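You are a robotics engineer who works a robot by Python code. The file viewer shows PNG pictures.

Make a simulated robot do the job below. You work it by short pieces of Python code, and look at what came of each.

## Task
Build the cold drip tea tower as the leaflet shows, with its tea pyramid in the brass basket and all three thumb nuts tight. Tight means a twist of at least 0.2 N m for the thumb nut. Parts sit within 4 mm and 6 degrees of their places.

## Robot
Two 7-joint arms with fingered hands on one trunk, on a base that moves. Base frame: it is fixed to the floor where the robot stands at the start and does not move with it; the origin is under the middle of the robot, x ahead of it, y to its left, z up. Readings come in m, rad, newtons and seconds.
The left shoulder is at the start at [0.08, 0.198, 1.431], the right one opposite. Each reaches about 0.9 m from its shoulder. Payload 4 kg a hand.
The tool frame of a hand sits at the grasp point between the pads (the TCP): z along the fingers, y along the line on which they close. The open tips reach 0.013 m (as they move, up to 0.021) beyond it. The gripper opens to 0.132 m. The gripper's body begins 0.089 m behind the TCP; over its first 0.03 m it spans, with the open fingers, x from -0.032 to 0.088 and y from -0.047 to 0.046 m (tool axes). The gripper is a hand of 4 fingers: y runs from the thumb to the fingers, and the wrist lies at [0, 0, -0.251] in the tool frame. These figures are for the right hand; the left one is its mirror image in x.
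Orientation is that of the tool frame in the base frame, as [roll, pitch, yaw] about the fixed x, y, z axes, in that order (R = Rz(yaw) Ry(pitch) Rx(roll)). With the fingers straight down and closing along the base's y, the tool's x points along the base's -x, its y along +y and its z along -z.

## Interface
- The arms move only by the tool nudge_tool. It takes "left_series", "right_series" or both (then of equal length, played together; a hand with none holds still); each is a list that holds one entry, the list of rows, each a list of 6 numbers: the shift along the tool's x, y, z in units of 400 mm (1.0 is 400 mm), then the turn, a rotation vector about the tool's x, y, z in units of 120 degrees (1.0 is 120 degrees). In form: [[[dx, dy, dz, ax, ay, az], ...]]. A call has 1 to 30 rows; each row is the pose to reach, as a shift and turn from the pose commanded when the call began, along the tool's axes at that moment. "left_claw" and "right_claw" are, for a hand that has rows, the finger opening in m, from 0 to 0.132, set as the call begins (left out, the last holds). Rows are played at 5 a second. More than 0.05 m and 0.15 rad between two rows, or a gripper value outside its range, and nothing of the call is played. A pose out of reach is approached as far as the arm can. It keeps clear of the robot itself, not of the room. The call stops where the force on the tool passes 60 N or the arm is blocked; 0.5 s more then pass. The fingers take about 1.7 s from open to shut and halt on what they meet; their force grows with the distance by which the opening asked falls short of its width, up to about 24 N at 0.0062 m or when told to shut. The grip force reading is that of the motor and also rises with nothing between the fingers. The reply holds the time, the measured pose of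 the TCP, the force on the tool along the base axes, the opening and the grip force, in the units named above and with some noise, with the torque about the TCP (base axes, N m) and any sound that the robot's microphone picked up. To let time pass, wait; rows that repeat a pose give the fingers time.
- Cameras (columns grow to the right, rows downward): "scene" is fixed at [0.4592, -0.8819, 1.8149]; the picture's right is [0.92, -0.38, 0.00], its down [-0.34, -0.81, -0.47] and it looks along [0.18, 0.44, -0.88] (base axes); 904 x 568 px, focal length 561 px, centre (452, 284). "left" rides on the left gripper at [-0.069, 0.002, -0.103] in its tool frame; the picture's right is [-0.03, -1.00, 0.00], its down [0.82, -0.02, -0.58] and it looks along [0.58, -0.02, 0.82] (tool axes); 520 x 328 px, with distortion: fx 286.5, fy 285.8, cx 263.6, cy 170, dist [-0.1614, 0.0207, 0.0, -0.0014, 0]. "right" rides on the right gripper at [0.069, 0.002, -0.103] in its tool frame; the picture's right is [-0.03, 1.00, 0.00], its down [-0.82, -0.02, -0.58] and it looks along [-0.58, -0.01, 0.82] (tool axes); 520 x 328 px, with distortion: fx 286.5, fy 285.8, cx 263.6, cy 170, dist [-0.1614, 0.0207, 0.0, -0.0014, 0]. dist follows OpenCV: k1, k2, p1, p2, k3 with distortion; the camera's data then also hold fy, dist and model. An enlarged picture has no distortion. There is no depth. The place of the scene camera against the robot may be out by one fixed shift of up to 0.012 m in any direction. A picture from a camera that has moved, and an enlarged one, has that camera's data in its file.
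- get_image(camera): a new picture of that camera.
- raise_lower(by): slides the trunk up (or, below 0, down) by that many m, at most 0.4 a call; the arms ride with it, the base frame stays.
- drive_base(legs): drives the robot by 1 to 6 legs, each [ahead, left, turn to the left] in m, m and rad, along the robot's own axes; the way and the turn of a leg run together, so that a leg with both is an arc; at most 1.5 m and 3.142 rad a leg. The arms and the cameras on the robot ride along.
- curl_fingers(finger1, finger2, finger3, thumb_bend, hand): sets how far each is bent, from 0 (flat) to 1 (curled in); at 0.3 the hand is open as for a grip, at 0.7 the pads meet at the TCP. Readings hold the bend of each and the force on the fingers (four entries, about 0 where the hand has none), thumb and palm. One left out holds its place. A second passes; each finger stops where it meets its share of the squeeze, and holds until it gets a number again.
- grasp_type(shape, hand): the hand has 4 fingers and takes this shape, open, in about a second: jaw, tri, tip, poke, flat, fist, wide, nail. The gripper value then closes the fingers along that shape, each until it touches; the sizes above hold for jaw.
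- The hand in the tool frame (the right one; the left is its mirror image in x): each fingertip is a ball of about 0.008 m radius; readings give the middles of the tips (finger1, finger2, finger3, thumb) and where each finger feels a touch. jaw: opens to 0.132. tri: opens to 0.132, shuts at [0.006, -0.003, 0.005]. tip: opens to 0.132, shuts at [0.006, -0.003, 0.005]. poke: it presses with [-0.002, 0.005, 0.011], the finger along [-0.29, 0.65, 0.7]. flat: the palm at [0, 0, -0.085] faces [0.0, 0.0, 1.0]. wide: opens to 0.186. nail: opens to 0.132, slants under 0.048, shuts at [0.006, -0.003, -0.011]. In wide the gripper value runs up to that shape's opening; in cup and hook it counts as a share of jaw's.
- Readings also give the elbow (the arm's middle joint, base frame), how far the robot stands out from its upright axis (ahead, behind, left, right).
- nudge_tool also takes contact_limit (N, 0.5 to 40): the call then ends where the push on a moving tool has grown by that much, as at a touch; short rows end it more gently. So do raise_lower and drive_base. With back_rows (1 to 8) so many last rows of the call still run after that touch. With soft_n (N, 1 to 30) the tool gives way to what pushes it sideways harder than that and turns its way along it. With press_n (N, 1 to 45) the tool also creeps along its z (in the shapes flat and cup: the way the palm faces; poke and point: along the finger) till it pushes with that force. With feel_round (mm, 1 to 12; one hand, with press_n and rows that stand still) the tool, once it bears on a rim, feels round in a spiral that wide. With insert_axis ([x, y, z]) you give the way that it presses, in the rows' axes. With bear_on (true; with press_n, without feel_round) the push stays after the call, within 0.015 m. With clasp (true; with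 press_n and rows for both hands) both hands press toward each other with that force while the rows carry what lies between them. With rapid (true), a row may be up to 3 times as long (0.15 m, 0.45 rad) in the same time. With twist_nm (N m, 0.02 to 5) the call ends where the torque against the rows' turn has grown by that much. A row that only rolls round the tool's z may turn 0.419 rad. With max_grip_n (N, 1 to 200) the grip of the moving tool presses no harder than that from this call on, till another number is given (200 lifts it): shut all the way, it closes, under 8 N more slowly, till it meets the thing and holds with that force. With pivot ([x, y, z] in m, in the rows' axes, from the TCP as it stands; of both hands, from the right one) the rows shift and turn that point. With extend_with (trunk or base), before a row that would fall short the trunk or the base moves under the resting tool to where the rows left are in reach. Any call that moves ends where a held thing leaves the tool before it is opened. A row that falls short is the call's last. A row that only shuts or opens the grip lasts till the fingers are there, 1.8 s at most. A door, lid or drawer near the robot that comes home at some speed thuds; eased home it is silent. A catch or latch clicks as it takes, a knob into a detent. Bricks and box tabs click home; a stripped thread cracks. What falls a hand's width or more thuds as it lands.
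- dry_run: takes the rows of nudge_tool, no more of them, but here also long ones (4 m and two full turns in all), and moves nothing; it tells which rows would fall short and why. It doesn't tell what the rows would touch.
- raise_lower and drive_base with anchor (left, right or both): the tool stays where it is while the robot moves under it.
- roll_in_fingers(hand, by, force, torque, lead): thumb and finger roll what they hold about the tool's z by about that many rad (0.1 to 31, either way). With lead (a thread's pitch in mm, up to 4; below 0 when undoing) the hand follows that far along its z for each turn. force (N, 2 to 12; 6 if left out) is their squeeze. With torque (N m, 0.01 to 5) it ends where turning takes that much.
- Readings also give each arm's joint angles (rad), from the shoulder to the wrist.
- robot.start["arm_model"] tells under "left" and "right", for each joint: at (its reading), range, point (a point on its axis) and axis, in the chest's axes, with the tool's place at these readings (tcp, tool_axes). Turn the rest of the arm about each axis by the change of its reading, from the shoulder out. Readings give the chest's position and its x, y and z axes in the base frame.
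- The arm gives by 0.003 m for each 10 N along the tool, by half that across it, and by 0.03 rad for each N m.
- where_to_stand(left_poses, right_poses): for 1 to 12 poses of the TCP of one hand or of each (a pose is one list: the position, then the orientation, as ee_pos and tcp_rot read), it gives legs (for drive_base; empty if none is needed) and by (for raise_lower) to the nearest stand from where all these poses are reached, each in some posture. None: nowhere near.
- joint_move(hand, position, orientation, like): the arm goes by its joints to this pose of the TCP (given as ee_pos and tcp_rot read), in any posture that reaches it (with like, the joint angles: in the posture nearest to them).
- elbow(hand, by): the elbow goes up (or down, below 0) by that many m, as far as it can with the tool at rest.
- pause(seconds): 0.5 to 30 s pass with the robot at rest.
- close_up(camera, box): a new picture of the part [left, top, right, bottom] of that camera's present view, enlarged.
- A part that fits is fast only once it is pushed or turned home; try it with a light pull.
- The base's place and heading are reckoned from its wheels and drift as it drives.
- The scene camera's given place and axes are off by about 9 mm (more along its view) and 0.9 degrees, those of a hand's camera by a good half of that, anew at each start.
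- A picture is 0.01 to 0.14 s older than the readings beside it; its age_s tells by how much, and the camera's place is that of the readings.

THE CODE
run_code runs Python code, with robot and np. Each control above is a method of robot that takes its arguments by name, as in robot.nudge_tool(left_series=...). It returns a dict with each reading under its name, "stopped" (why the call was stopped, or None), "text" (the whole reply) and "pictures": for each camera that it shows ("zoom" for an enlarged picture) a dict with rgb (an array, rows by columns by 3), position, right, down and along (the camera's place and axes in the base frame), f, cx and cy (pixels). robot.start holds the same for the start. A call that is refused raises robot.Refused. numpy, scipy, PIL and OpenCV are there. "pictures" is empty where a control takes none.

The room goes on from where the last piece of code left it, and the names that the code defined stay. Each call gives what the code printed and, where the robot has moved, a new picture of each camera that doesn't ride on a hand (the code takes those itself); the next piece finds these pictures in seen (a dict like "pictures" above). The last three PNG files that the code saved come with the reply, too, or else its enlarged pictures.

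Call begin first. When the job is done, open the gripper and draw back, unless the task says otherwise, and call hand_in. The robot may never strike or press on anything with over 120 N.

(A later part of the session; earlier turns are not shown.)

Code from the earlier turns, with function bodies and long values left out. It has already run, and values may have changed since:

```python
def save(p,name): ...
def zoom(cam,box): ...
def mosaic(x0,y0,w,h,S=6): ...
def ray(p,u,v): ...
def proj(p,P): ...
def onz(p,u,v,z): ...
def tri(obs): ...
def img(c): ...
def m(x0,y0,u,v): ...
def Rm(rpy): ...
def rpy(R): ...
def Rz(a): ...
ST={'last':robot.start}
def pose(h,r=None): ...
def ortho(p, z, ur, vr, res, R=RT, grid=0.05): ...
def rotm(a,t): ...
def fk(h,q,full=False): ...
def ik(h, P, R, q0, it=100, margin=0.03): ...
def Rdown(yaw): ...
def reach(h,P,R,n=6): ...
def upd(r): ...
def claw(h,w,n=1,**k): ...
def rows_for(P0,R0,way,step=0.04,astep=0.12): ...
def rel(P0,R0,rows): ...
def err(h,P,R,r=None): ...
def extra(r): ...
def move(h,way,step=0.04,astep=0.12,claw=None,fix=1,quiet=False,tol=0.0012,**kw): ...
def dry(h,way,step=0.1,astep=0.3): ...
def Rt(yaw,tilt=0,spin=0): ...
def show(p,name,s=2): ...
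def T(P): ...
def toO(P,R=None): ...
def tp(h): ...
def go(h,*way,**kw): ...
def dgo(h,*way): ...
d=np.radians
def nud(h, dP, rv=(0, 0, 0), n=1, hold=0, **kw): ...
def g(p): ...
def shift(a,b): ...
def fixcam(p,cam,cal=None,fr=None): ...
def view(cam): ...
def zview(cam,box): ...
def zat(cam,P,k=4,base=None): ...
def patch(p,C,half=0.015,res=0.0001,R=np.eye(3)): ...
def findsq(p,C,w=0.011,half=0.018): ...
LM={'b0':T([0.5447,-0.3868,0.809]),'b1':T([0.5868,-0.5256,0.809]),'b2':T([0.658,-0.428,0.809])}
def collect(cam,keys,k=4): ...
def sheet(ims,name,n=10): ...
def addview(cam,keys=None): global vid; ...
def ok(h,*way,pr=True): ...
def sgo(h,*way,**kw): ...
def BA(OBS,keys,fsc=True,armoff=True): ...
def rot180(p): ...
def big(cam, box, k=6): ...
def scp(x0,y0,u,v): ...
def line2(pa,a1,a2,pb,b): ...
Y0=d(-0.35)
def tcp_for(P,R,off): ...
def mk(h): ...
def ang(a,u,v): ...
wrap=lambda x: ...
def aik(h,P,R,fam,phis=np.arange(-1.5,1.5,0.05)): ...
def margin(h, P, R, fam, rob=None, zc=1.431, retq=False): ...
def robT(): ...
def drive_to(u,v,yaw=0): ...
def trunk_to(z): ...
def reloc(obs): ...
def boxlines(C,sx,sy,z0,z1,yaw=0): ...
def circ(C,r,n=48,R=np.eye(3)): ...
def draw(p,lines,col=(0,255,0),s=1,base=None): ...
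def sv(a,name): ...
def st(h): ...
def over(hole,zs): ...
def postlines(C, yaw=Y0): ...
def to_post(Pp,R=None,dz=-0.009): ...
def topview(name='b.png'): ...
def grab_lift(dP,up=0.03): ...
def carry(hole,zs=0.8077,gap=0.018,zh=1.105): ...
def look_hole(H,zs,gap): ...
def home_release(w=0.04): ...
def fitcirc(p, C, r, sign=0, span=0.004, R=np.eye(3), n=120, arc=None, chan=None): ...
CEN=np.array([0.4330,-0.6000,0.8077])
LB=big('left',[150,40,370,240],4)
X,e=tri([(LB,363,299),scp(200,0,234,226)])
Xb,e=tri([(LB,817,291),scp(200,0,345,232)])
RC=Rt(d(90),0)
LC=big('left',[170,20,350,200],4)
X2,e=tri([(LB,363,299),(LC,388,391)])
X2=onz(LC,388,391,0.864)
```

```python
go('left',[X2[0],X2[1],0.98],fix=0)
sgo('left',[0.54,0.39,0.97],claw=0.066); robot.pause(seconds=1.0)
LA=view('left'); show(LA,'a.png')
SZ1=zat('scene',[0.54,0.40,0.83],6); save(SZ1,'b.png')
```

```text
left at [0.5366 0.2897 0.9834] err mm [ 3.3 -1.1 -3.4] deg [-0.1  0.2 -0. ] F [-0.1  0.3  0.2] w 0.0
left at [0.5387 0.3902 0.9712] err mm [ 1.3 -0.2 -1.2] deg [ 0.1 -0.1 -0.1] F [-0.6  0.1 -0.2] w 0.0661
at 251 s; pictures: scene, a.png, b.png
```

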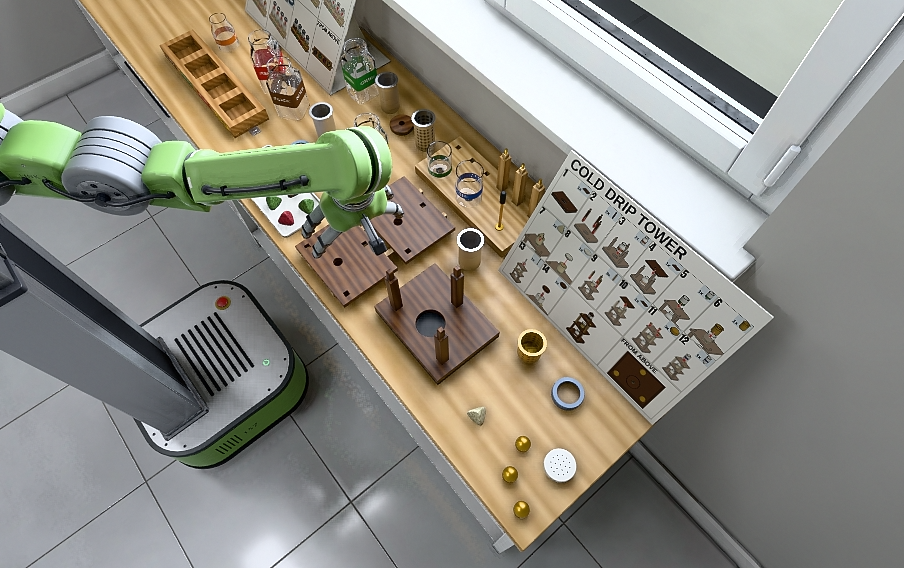

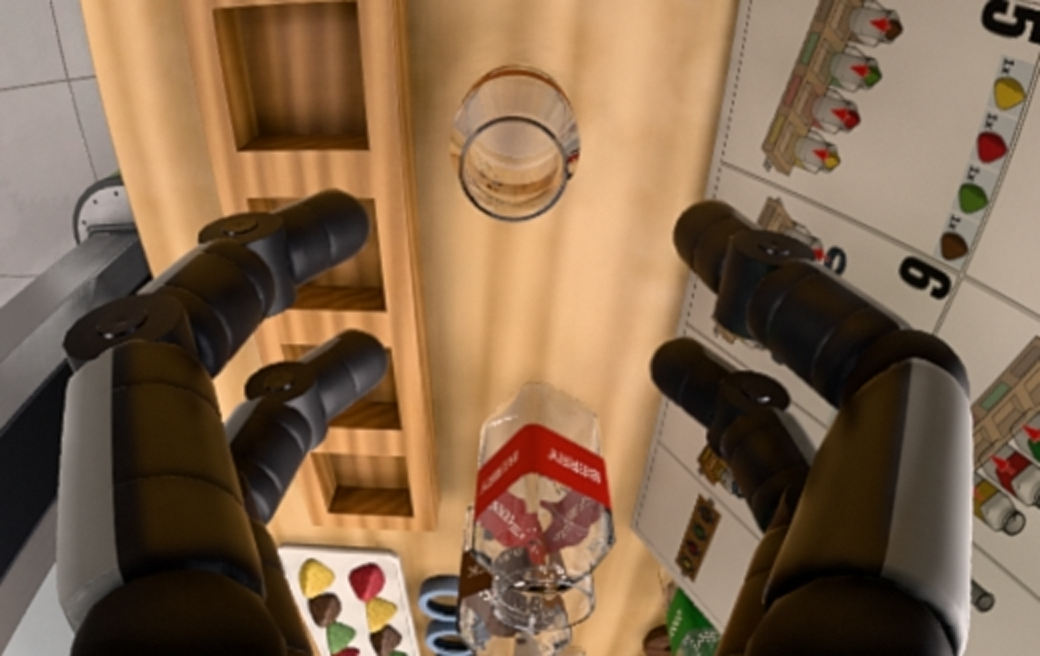

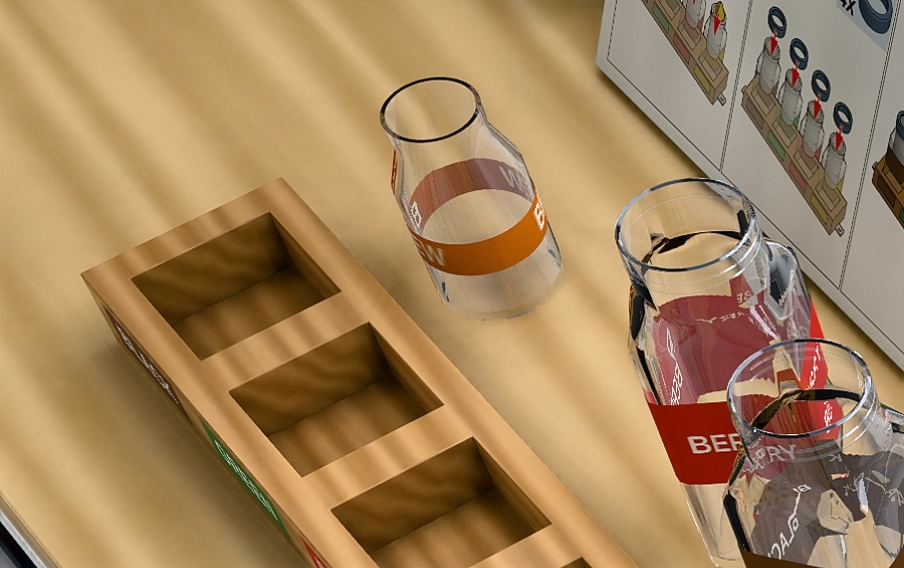

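```python
X3=onz(LA,515/2,167/2,0.8635); z=zat('left',X3,4); X3,rr,q=fitcirc(z,X3,0.021,1,0.002); print(X3,rr,q, onz(SZ1,430,109,0.8635))
r=sgo('left',[X3[0],X3[1],0.90]); 
if r: go('left',[X3[0],X3[1],0.8615],contact_limit=3,step=0.01)
robot.pause(seconds=0.5)
show(view('left'),'a.png'); save(zat('scene',X3,6),'c.png')
```

```text
[0.5347 0.3867 0.8635] 0.021032300812613453 0.9666666666666667 [0.5357 0.3882 0.8635]
left at [0.5328 0.3864 0.8996] err mm [1.9 0.3 0.4] deg [-0.   0.3  0.2] F [-0.3  0.4 -0.7] w 0.0661
left at [0.5345 0.3885 0.8614] err mm [ 0.2 -1.8  0.1] deg [ 0.1 -0.1  0. ] F [-0.1 -0.7  0.1] w 0.0661
at 255 s; pictures: scene, a.png, c.png
```

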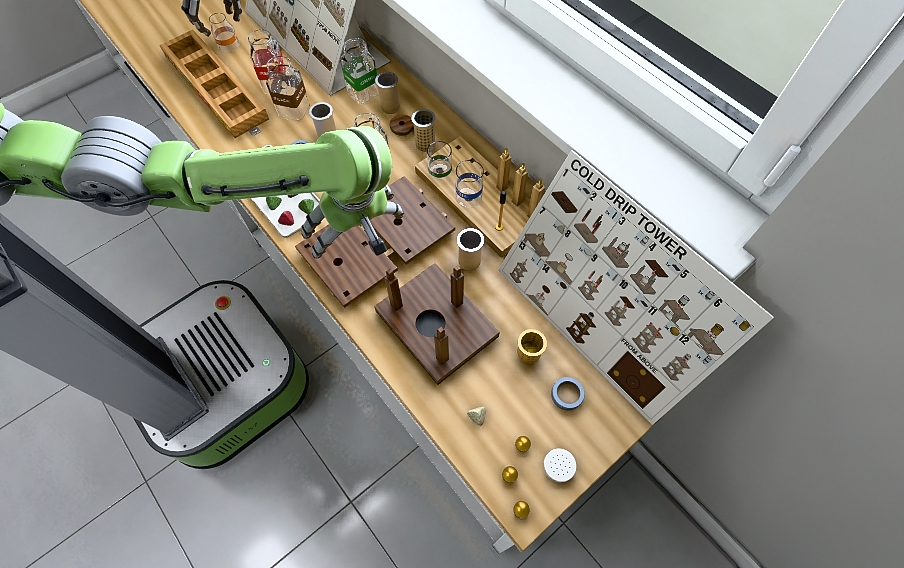

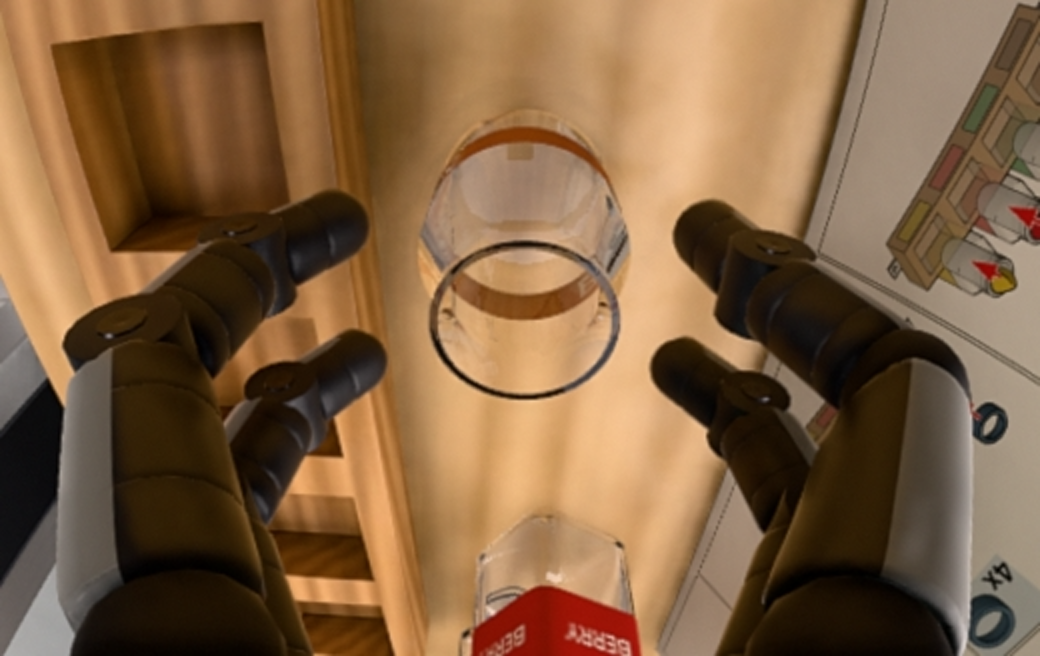

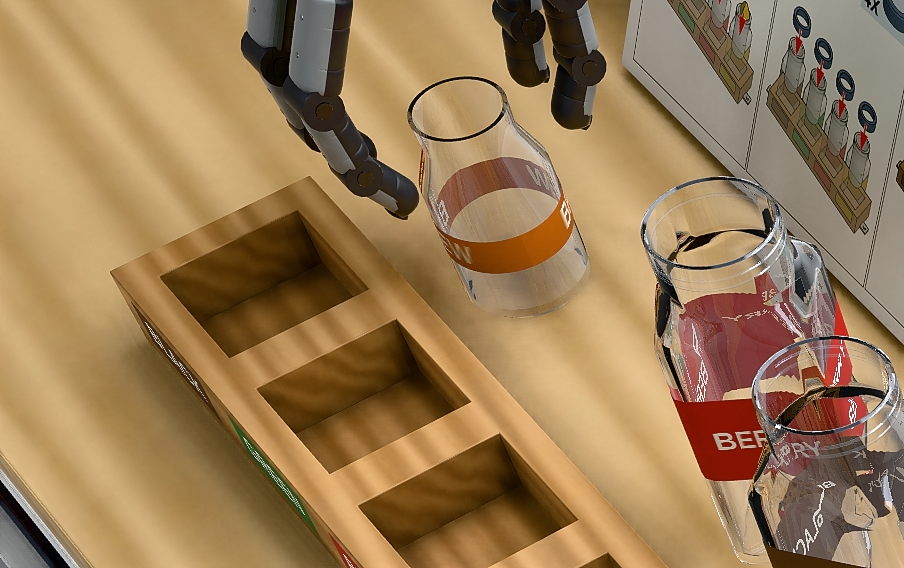

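```python
claw('left',0.0,n=4,max_grip_n=16); st('left'); Pg=tp('left')[0]
nud('left',[0,0,0.03],n=4); upd(robot.pause(seconds=0.7)); st('left')
show(view('left'),'a.png'); save(zat('scene',X3,6),'c.png')
```

```text
left P [0.5348 0.3881 0.8618] F [ 0.2 -1.  -0.4] T [-0.02  0.05  0.01] w 0.0189 gf 11.2 ff [12.3, 11.2, 10.9, 0.1, 10.2, 0.0] bend [0.64, 0.64, 0.64, 0.65] tips [[-0.0184, 0.0171, 0.0046], [0.0182, 0.0187, 0.0059], [0.0178, -0.0178, 0.005], [-0.0192, -0.0157, 0.0049]]  [('left_touch', [[-0.0139, 0.0159, 0.0119], [0.0143, 0.015, 0.0082], [0.0141, -0.016, 0.0115], [-0.0159, -0.0119, 0.0034]])]
left P [0.5345 0.386  0.8906] F [-0.1 -0.6 -1.4] T [ 0.   -0.03 -0.01] w 0.0193 gf 15.8 ff [17.1, 15.5, 16.3, 0.1, 15.1, 0.1] bend [0.64, 0.65, 0.64, 0.65] tips [[-0.0184, 0.0171, 0.0046], [0.0178, 0.0167, 0.0046], [0.0178, -0.0178, 0.005], [-0.0184, -0.015, 0.0045]]  [('left_touch', [[-0.014, 0.0162, 0.0128], [0.0137, 0.0137, 0.0075], [0.0132, -0.0162, 0.0109], [-0.0163, -0.0115, 0.0041]])]
at 260 s; pictures: scene, a.png, c.png
```

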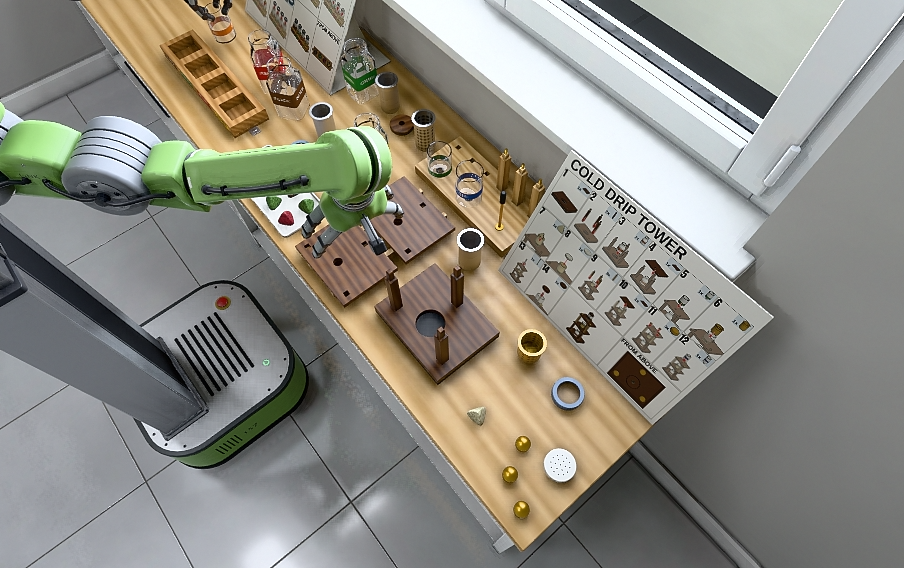

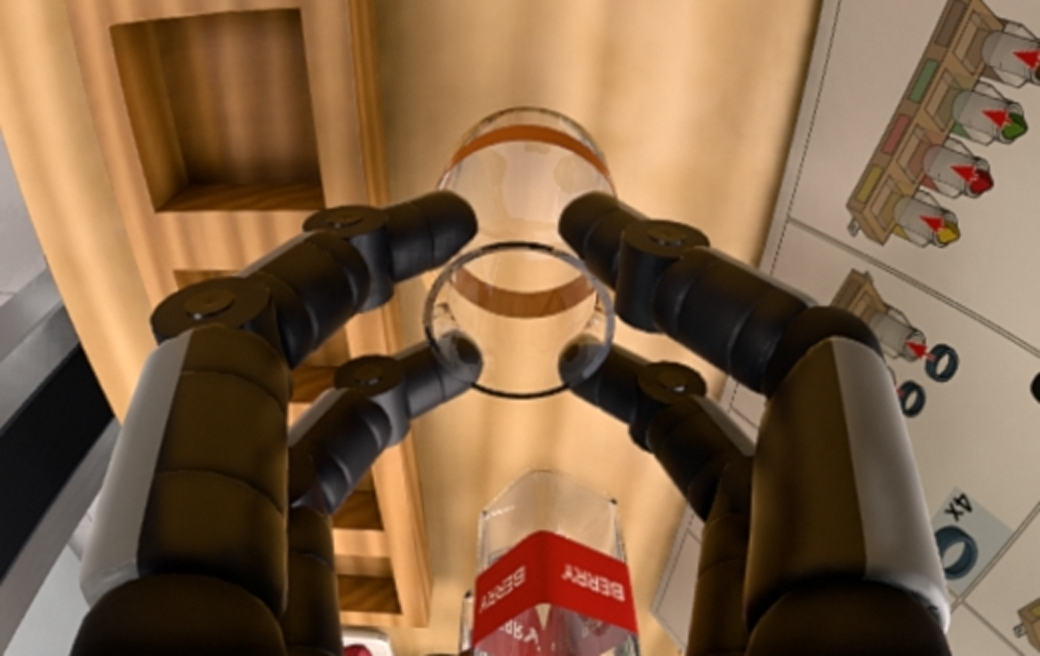

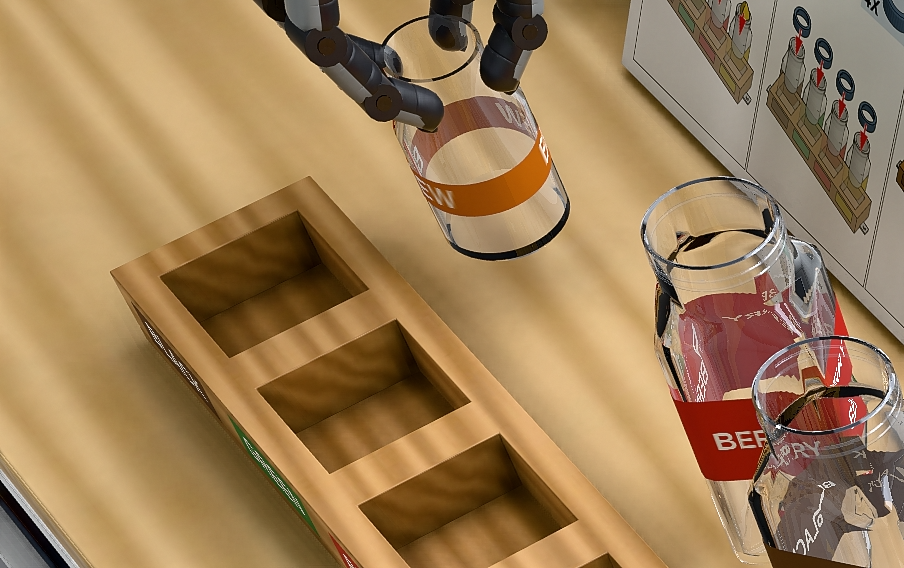

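```python
P=tp('left')[0]
sgo('left',[P[0],P[1],1.05],([0.50,0.20,1.05],Rt(d(20),0)),([0.48,0.05,1.05],Rt(0,0)),step=0.025,astep=0.08,fix=0); st('left')
drive_to(-0.005,-0.45); st('left')
keys=['n0','n1','n2','f0','f1','f2']
o,i=collect('right',keys); o2,i2=collect('left',keys)
sheet(i+i2,'a.png',12); show(view('left'),'b.png'); show(rot180(view('right')),'c.png')
```

```text
left at [0.4818 0.0496 1.0499] err mm [-1.8  0.4  0.1] deg [-0.4 -0.  -0.2] F [-0.2 -0.4  0.3] w 0.0185
left P [0.4818 0.0496 1.0499] F [-0.2 -0.4  0.3] T [-0.01 -0.02 -0.01] w 0.0185 gf 15.5 ff [17.1, 16.9, 17.4, 0.0, 16.9, 0.0] bend [0.65, 0.65, 0.64, 0.65] tips [[-0.0184, 0.0171, 0.0046], [0.0178, 0.0167, 0.0046], [0.0178, -0.0178, 0.005], [-0.0195, -0.0157, 0.0052]]  [('left_touch', [[-0.0138, 0.0149, 0.0111], [0.0146, 0.0138, 0.0065], [0.0134, -0.0159, 0.0111], [-0.0165, -0.0116, 0.0052]])]
drive None  [-0.0027 -0.4559 -0.0033]
left P [ 0.5031 -0.3588  1.0505] F [-0.1 -0.5 -0.5] T [0.01 0.03 0.01] w 0.019 gf 16.2 ff [17.3, 17.8, 18.4, 0.0, 18.1, 0.0] bend [0.65, 0.65, 0.64, 0.65] tips [[-0.0184, 0.0171, 0.0046], [0.0178, 0.0167, 0.0046], [0.0178, -0.0178, 0.005], [-0.0195, -0.0157, 0.0052]]  [('left_touch', [[-0.0138, 0.015, 0.0107], [0.015, 0.0145, 0.0058], [0.0134, -0.016, 0.011], [-0.0162, -0.0121, 0.0059]])]
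at 271 s; pictures: scene, a.png, b.png, c.png
```

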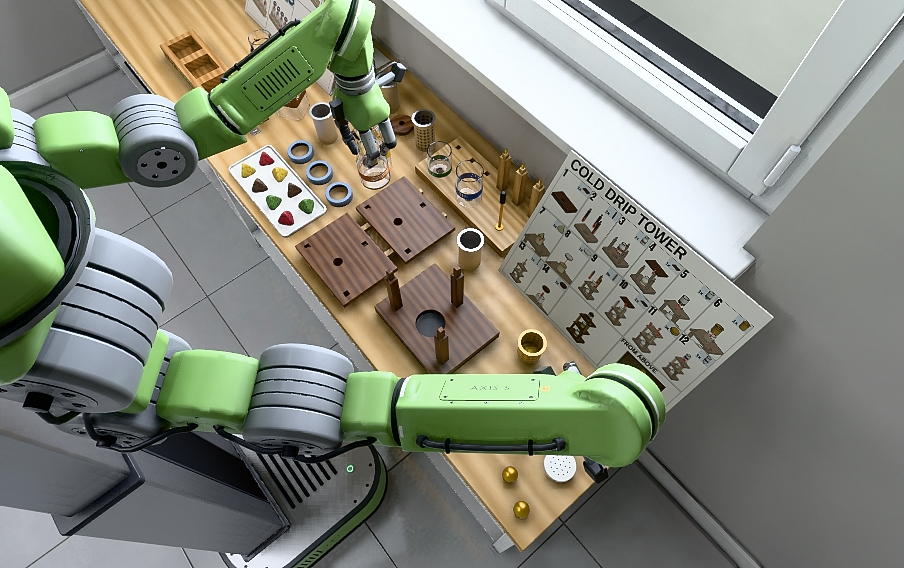

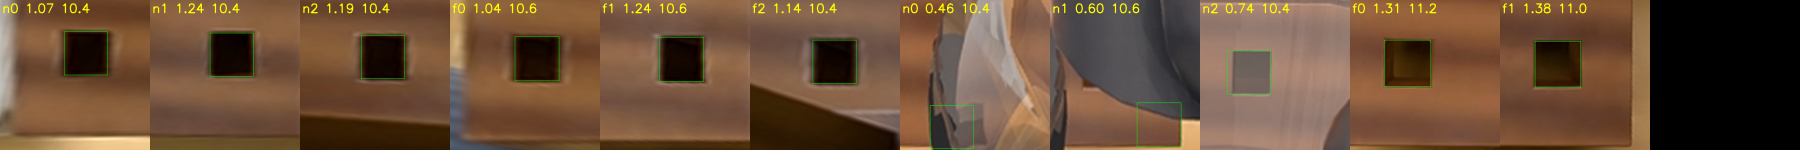

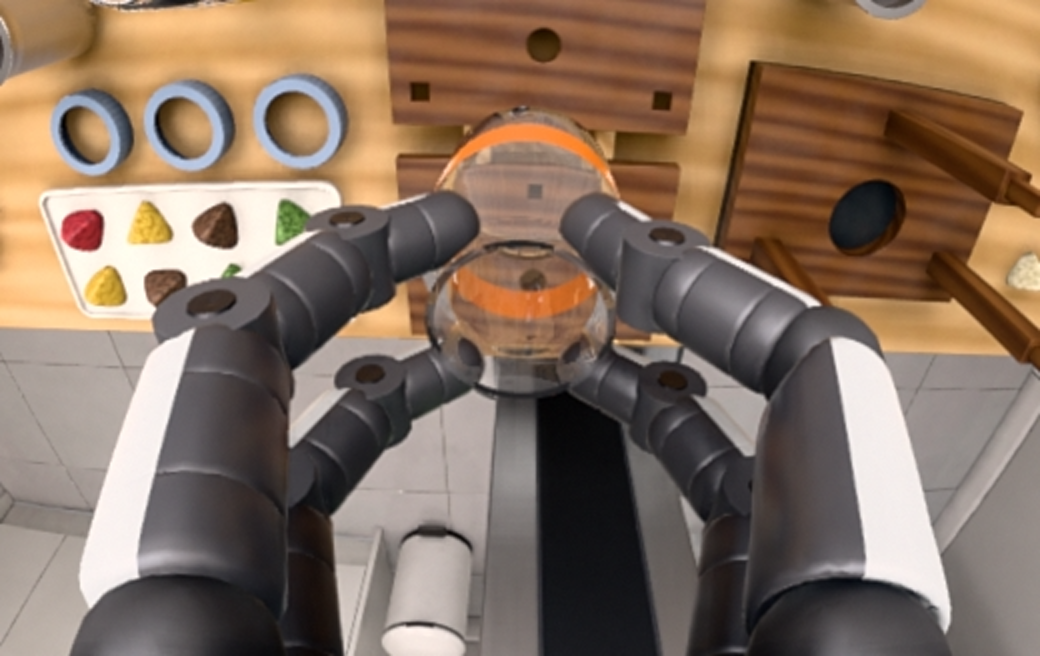

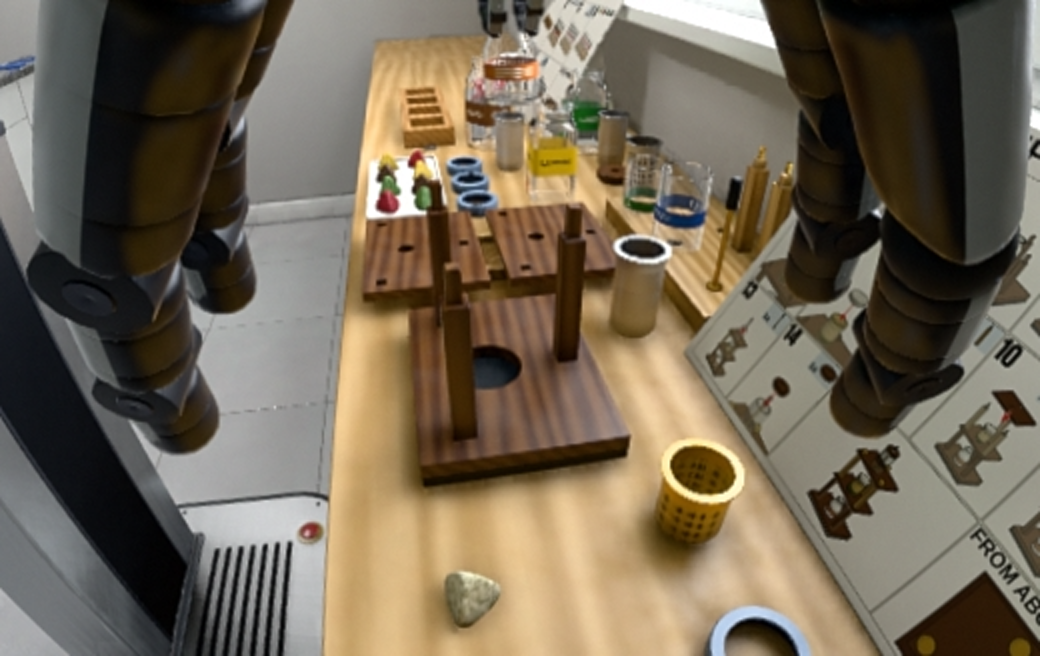

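```python
good=[x for x in o2 if x['s']>1.1]*3+[x for x in o if x['s']>1.1]
reloc(good)
sgo('right',([0.46,-0.85,0.89],Rt(d(88),d(22))),fix=0)
RV=Rt(Y0,0)
sgo('left',([0.433,-0.50,1.05],RV),[0.433,-0.60,1.05],step=0.025); robot.pause(seconds=0.5); st('left')
o3,i3=collect('left',['f1','n1','n2','f0'],4)
z=zat('left',CEN,3); sv(draw(z,circ(CEN,0.0293),s=2),'a.png')
sheet(i3,'b.png',6); print([(x['key'],x['s'],(x['X']-LM[x['key']])*1000) for x in o3])
P=tp('left')[0]; z=rot180(view('right')); show(z,'c.png')
```

```text
reloc mm,mm,mrad [3.2283 3.4634 6.039 ] rms 2.2866764053381736 10 robot [-0.0064 -0.4564 -0.0093]
right at [ 0.4606 -0.8486  0.8895] err mm [-0.6 -1.4  0.5] deg [-0.1  0.2  0.1] F [-0.9  0.4  0.1] w 0.1314
left at [ 0.4323 -0.5994  1.051 ] err mm [ 0.7 -0.6 -1. ] deg [0.1 0.1 0.1] F [-0.3 -0.4 -0.2] w 0.0189
left P [ 0.4323 -0.5994  1.051 ] F [-0.3 -0.4 -0.2] T [-0.02 -0.   -0.03] w 0.0189 gf 15.9 ff [17.5, 18.2, 18.3, 0.0, 18.5, 0.0] bend [0.65, 0.65, 0.64, 0.65] tips [[-0.0184, 0.0171, 0.0046], [0.0178, 0.0167, 0.0046], [0.0178, -0.0178, 0.005], [-0.0195, -0.0157, 0.0052]]  [('left_touch', [[-0.0137, 0.0147, 0.0112], [0.0153, 0.0131, 0.0061], [0.014, -0.0154, 0.0099], [-0.0163, -0.0116, 0.005]])]
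[('n1', np.float32(1.3982667), array([-0.6,  1.1,  0. ])), ('n2', np.float32(1.4052176), array([-0.1,  0.8,  0. ]))]
at 277 s; pictures: scene, a.png, b.png, c.png
```

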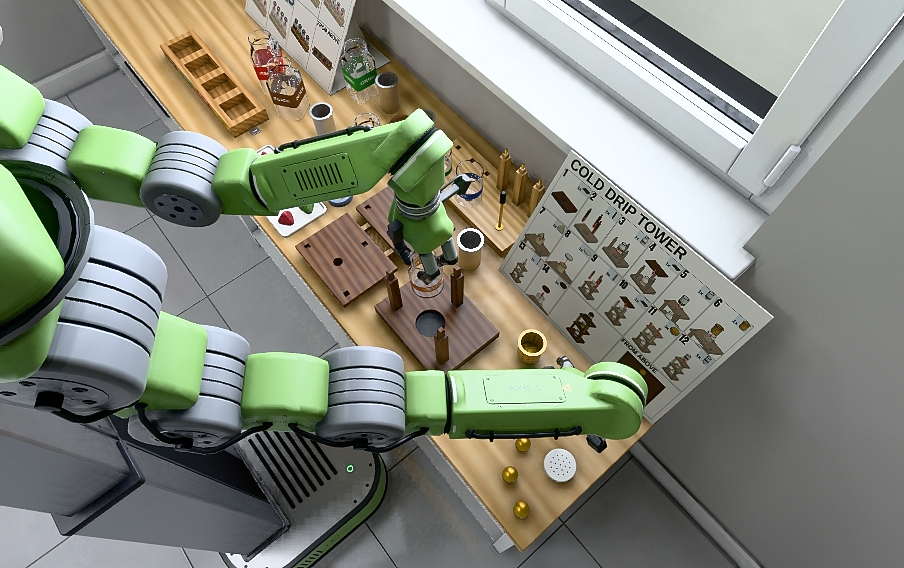

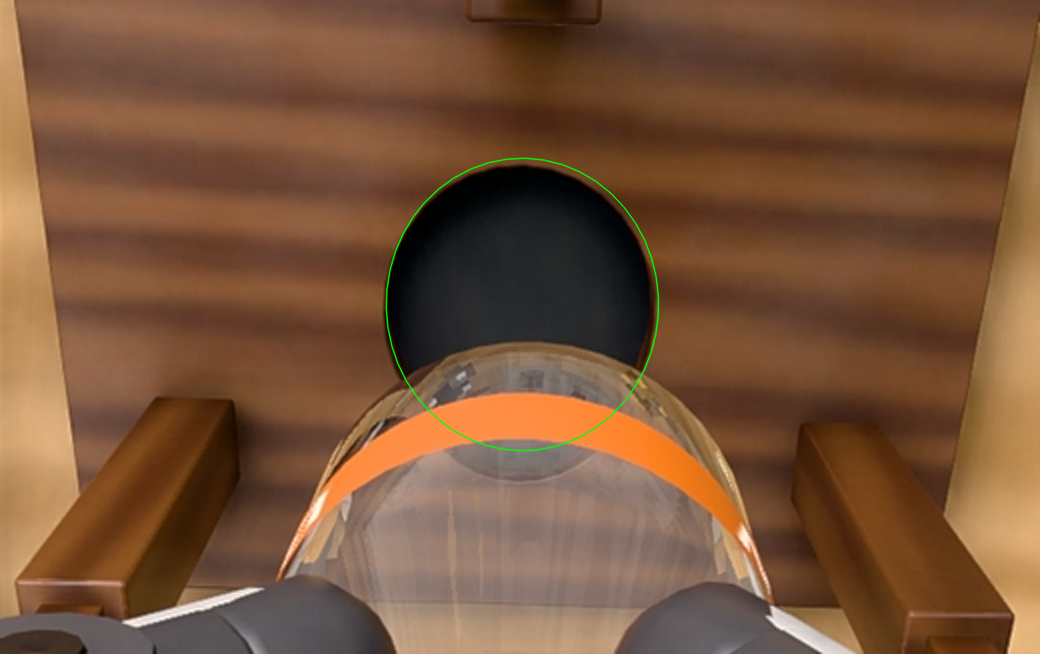

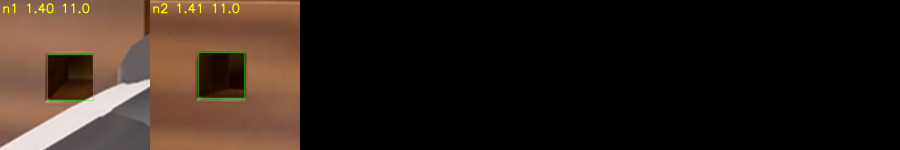

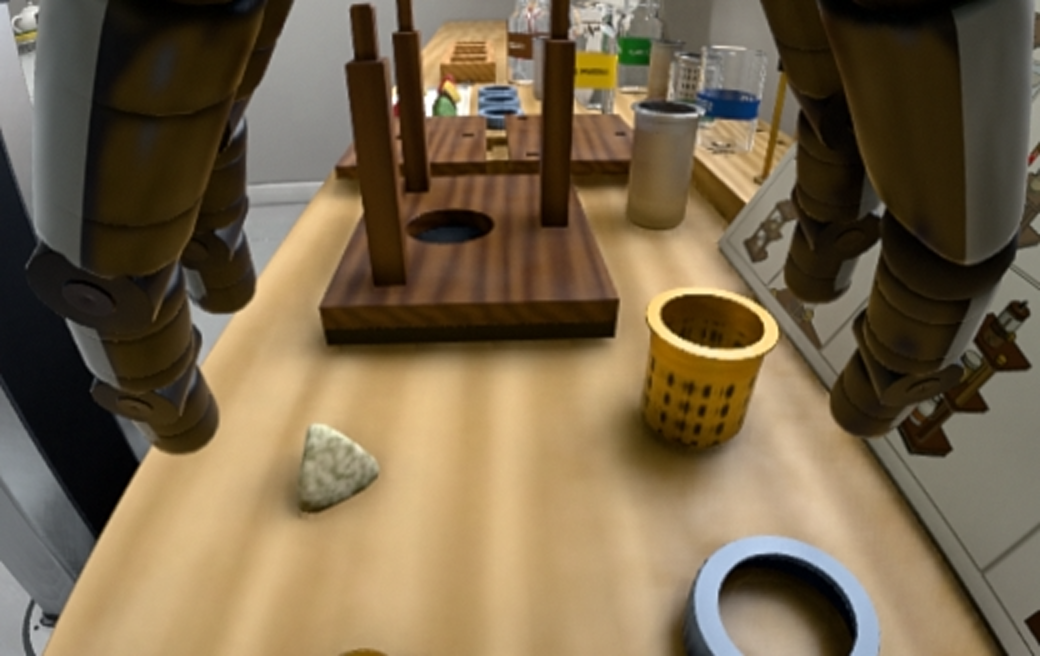

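```python
go('left',[0.4325,-0.5995,0.96],step=0.02,fix=0); go('left',[0.4325,-0.5995,0.8965],contact_limit=3,step=0.01); robot.pause(seconds=0.5); st('left')
L_=circ(CEN,0.0293)+circ(CEN+[0,0,0.0055],0.028)
z=rot180(zat('right',CEN+[0,0,0.02],4)); sv(draw(z,L_,s=2),'a.png')
z=zat('left',CEN,3); sv(draw(z,L_,s=2),'b.png')
z=zat('scene',CEN+[0,0,0.04],6); sv(draw(z,L_),'c.png')
```

```text
left at [ 0.4332 -0.5991  0.9601] err mm [-0.7 -0.4 -0.1] deg [-0.  -0.1 -0.1] F [ 0.1  1.1 -0.6] w 0.0189
left at [ 0.4314 -0.5994  0.8974] err mm [ 1.1 -0.1 -0.9] deg [0.  0.1 0. ] F [-0.3 -0.3  0.2] w 0.0189
left P [ 0.4314 -0.5994  0.8974] F [-0.3 -0.3  0.2] T [ 0.01 -0.03  0.  ] w 0.0189 gf 16.2 ff [17.7, 17.7, 18.5, 0.0, 18.6, 0.0] bend [0.65, 0.65, 0.64, 0.65] tips [[-0.0184, 0.0171, 0.0046], [0.0183, 0.016, 0.0048], [0.0178, -0.0174, 0.0036], [-0.0195, -0.0157, 0.0052]]  [('left_touch', [[-0.014, 0.0146, 0.0111], [0.0149, 0.0122, 0.0052], [0.0136, -0.0161, 0.0093], [-0.016, -0.012, 0.0051]])]
at 283 s; pictures: scene, a.png, b.png, c.png
```

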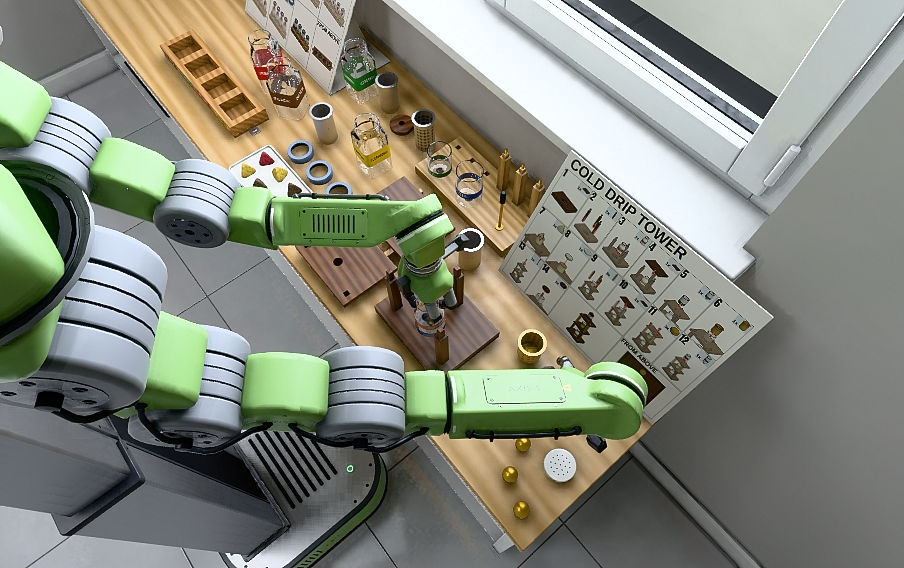

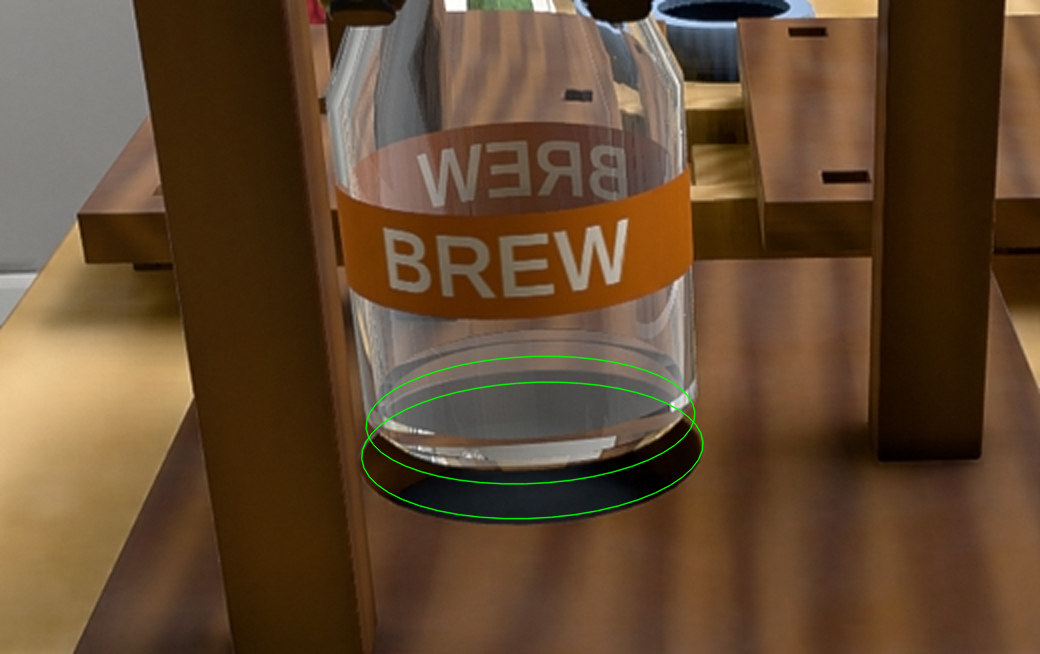

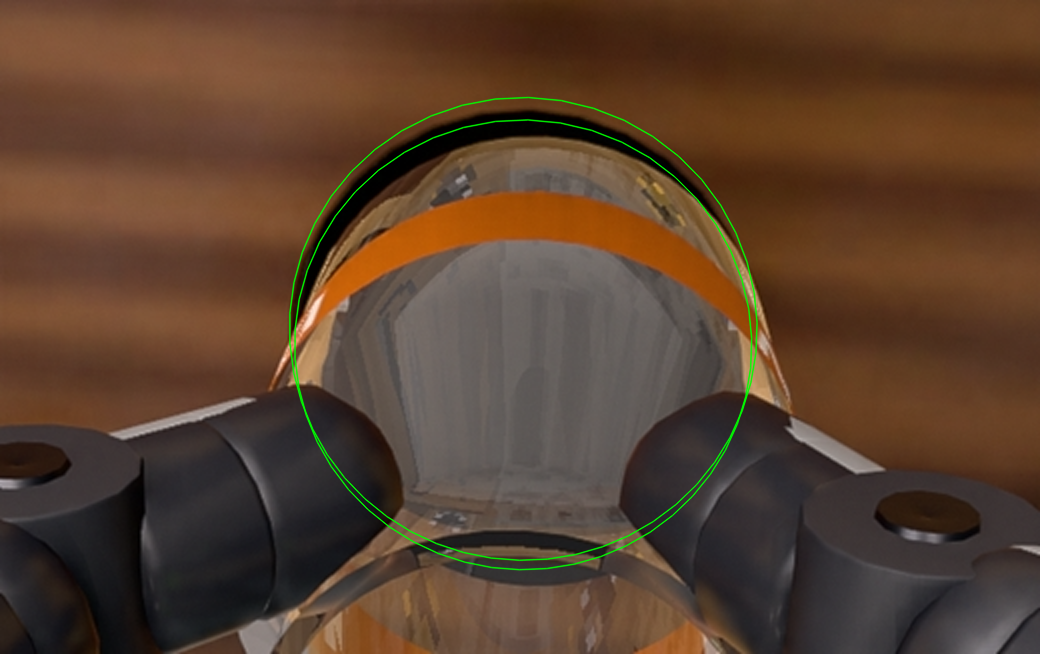

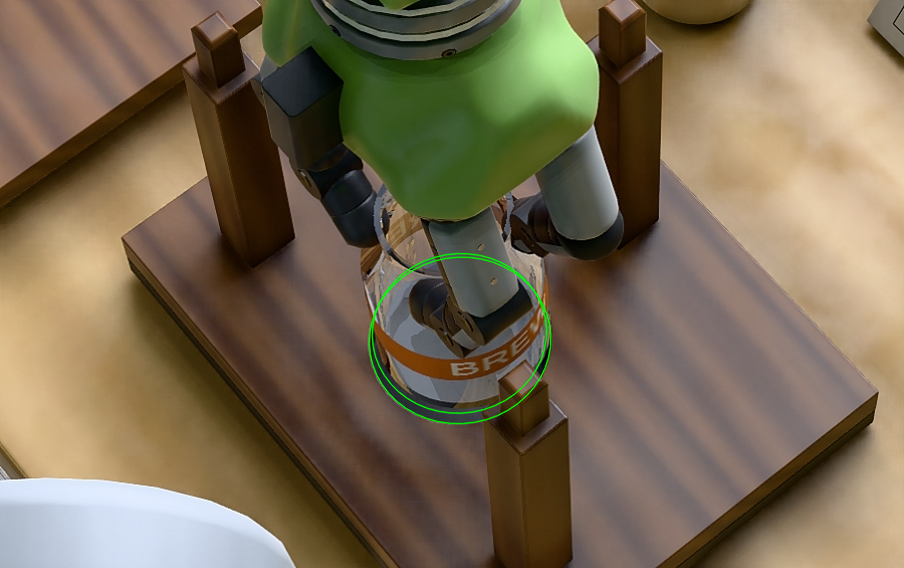

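```python
nud('left',[0,0.0006,-0.002])
r=nud('left',[0,0,-0.026],n=13,contact_limit=4); st('left')
z=rot180(zat('right',CEN+[0,0,0.03],3)); sv(draw(z,circ(CEN,0.0293),s=2),'a.png')
```

```text
! stopped in row 12 (left hand): the force on the tool changed by as much as was asked; the commanded pose now lies on the row's line, as far along as the tool got stopped in row 12 (left hand): the force on the tool changed by as much as was asked; the commanded pose now lies on the row's line, as far along as the tool got
left P [ 0.4321 -0.5992  0.8782] F [ 0.4 -0.2 -2. ] T [-0.02 -0.    0.01] w 0.0189 gf 16.1 ff [18.2, 18.4, 18.5, 0.1, 18.7, 0.0] bend [0.65, 0.65, 0.64, 0.65] tips [[-0.0184, 0.0171, 0.0046], [0.0174, 0.016, 0.0038], [0.0178, -0.0174, 0.0036], [-0.0195, -0.0157, 0.0052]] stopped in row 12 (left hand): the force on the tool changed by as much as was asked; the commanded pose now lies on the row's line, as far along as the tool got [('left_touch', [[-0.0138, 0.0145, 0.0107], [0.0156, 0.0125, 0.0063], [0.0129, -0.0168, 0.01], [-0.016, -0.0113, 0.0054]])]
at 286 s; pictures: scene, a.png
```

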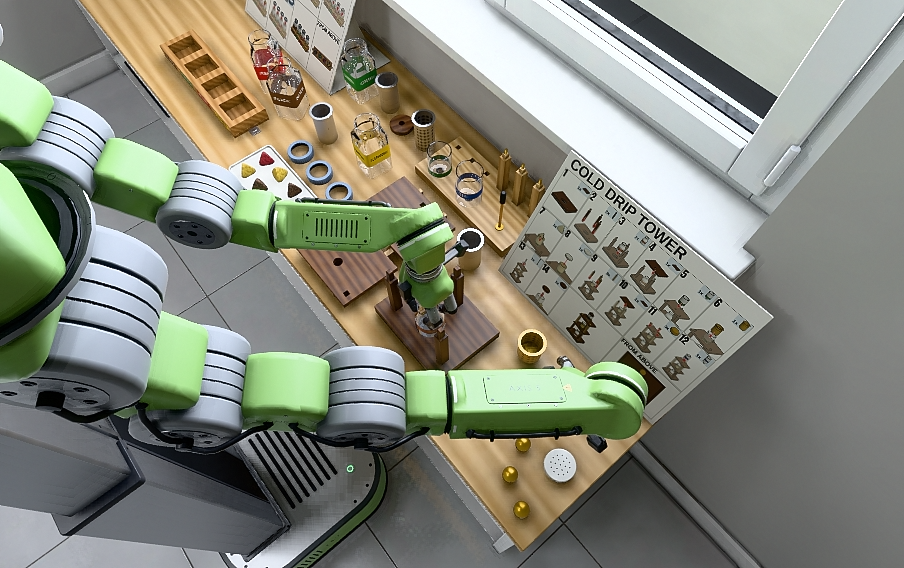

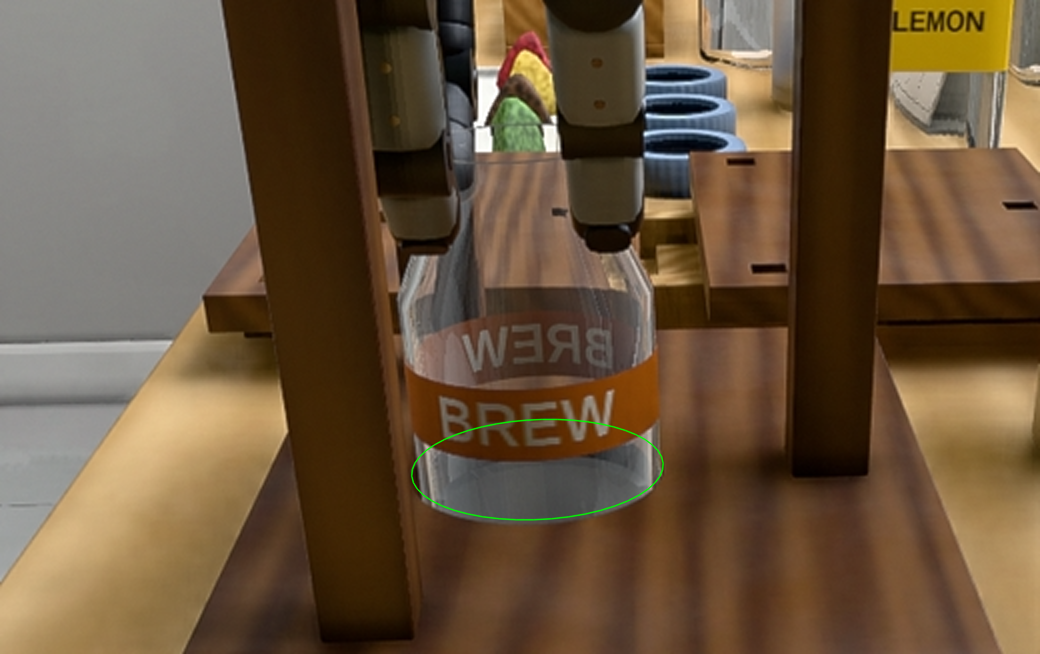

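```python
nud('left',[0,0,-0.002],hold=2); st('left')
claw('left',0.042,n=3); st('left')
nud('left',[0,0,0.10],n=8,contact_limit=4)
sgo('left',([0.44,-0.58,1.02],Rt(0,d(15))),([0.45,-0.52,1.02],Rt(0,d(32))),claw=0.132,max_grip_n=200); robot.pause(seconds=0.5)
z=rot180(zat('right',CEN+[0,0,0.03],3)); sv(draw(z,circ(CEN,0.0293)+circ(CEN+[0,0,0.0695],0.021)+circ(CEN+[0,0,0.04],0.028),s=2),'a.png')
obs=[];o,i=collect('left',keys); obs+=o
sgo('left',([0.47,-0.37,1.0],Rt(0,d(32)))); robot.pause(seconds=0.5); o,i2=collect('left',keys); obs+=o
reloc([x for x in obs if x['s']>1.1])
LB=big('left',[130,20,390,260],4); save(LB,'b.png')
```

```text
left P [ 0.4316 -0.5981  0.8784] F [-0.3  1.  -1.6] T [ 0.01  0.03 -0.03] w 0.0189 gf 15.7 ff [18.1, 18.4, 18.5, 0.0, 18.8, 0.1] bend [0.65, 0.65, 0.64, 0.65] tips [[-0.0184, 0.0171, 0.0046], [0.0174, 0.016, 0.0038], [0.0178, -0.0174, 0.0036], [-0.0195, -0.0157, 0.0052]]  [('left_touch', [[-0.0132, 0.0151, 0.011], [0.0145, 0.0135, 0.006], [0.0141, -0.0158, 0.0099], [-0.0161, -0.0123, 0.0039]])]
left P [ 0.4316 -0.5982  0.8786] F [ 0.3  0.  -0.1] T [0.01 0.03 0.01] w 0.0421 gf 0.1 ff [0.0, 0.1, 0.1, 0.0, 0.0, 0.0] bend [0.57, 0.57, 0.57, 0.57] tips [[-0.0187, 0.0295, 0.0053], [0.0181, 0.0283, 0.0048], [0.0183, -0.0295, 0.0047], [-0.0173, -0.0285, 0.0057]]  []
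left at [ 0.4486 -0.5174  1.0183] err mm [ 1.4 -2.6  1.7] deg [-0.3 -0.1 -0.3] F [ 0.9 -0.3 -0.2] w 0.1291
left at [ 0.4708 -0.3716  0.9973] err mm [-0.8  1.6  2.7] deg [ 0.  -0.   0.4] F [-0.  -0.1  0.5] w 0.1291
reloc mm,mm,mrad [-0.7409 -0.4977 -5.7433] rms 0.821241688207036 9 robot [-0.0052 -0.4586 -0.0036]
at 299 s; pictures: scene, a.png, b.png
```

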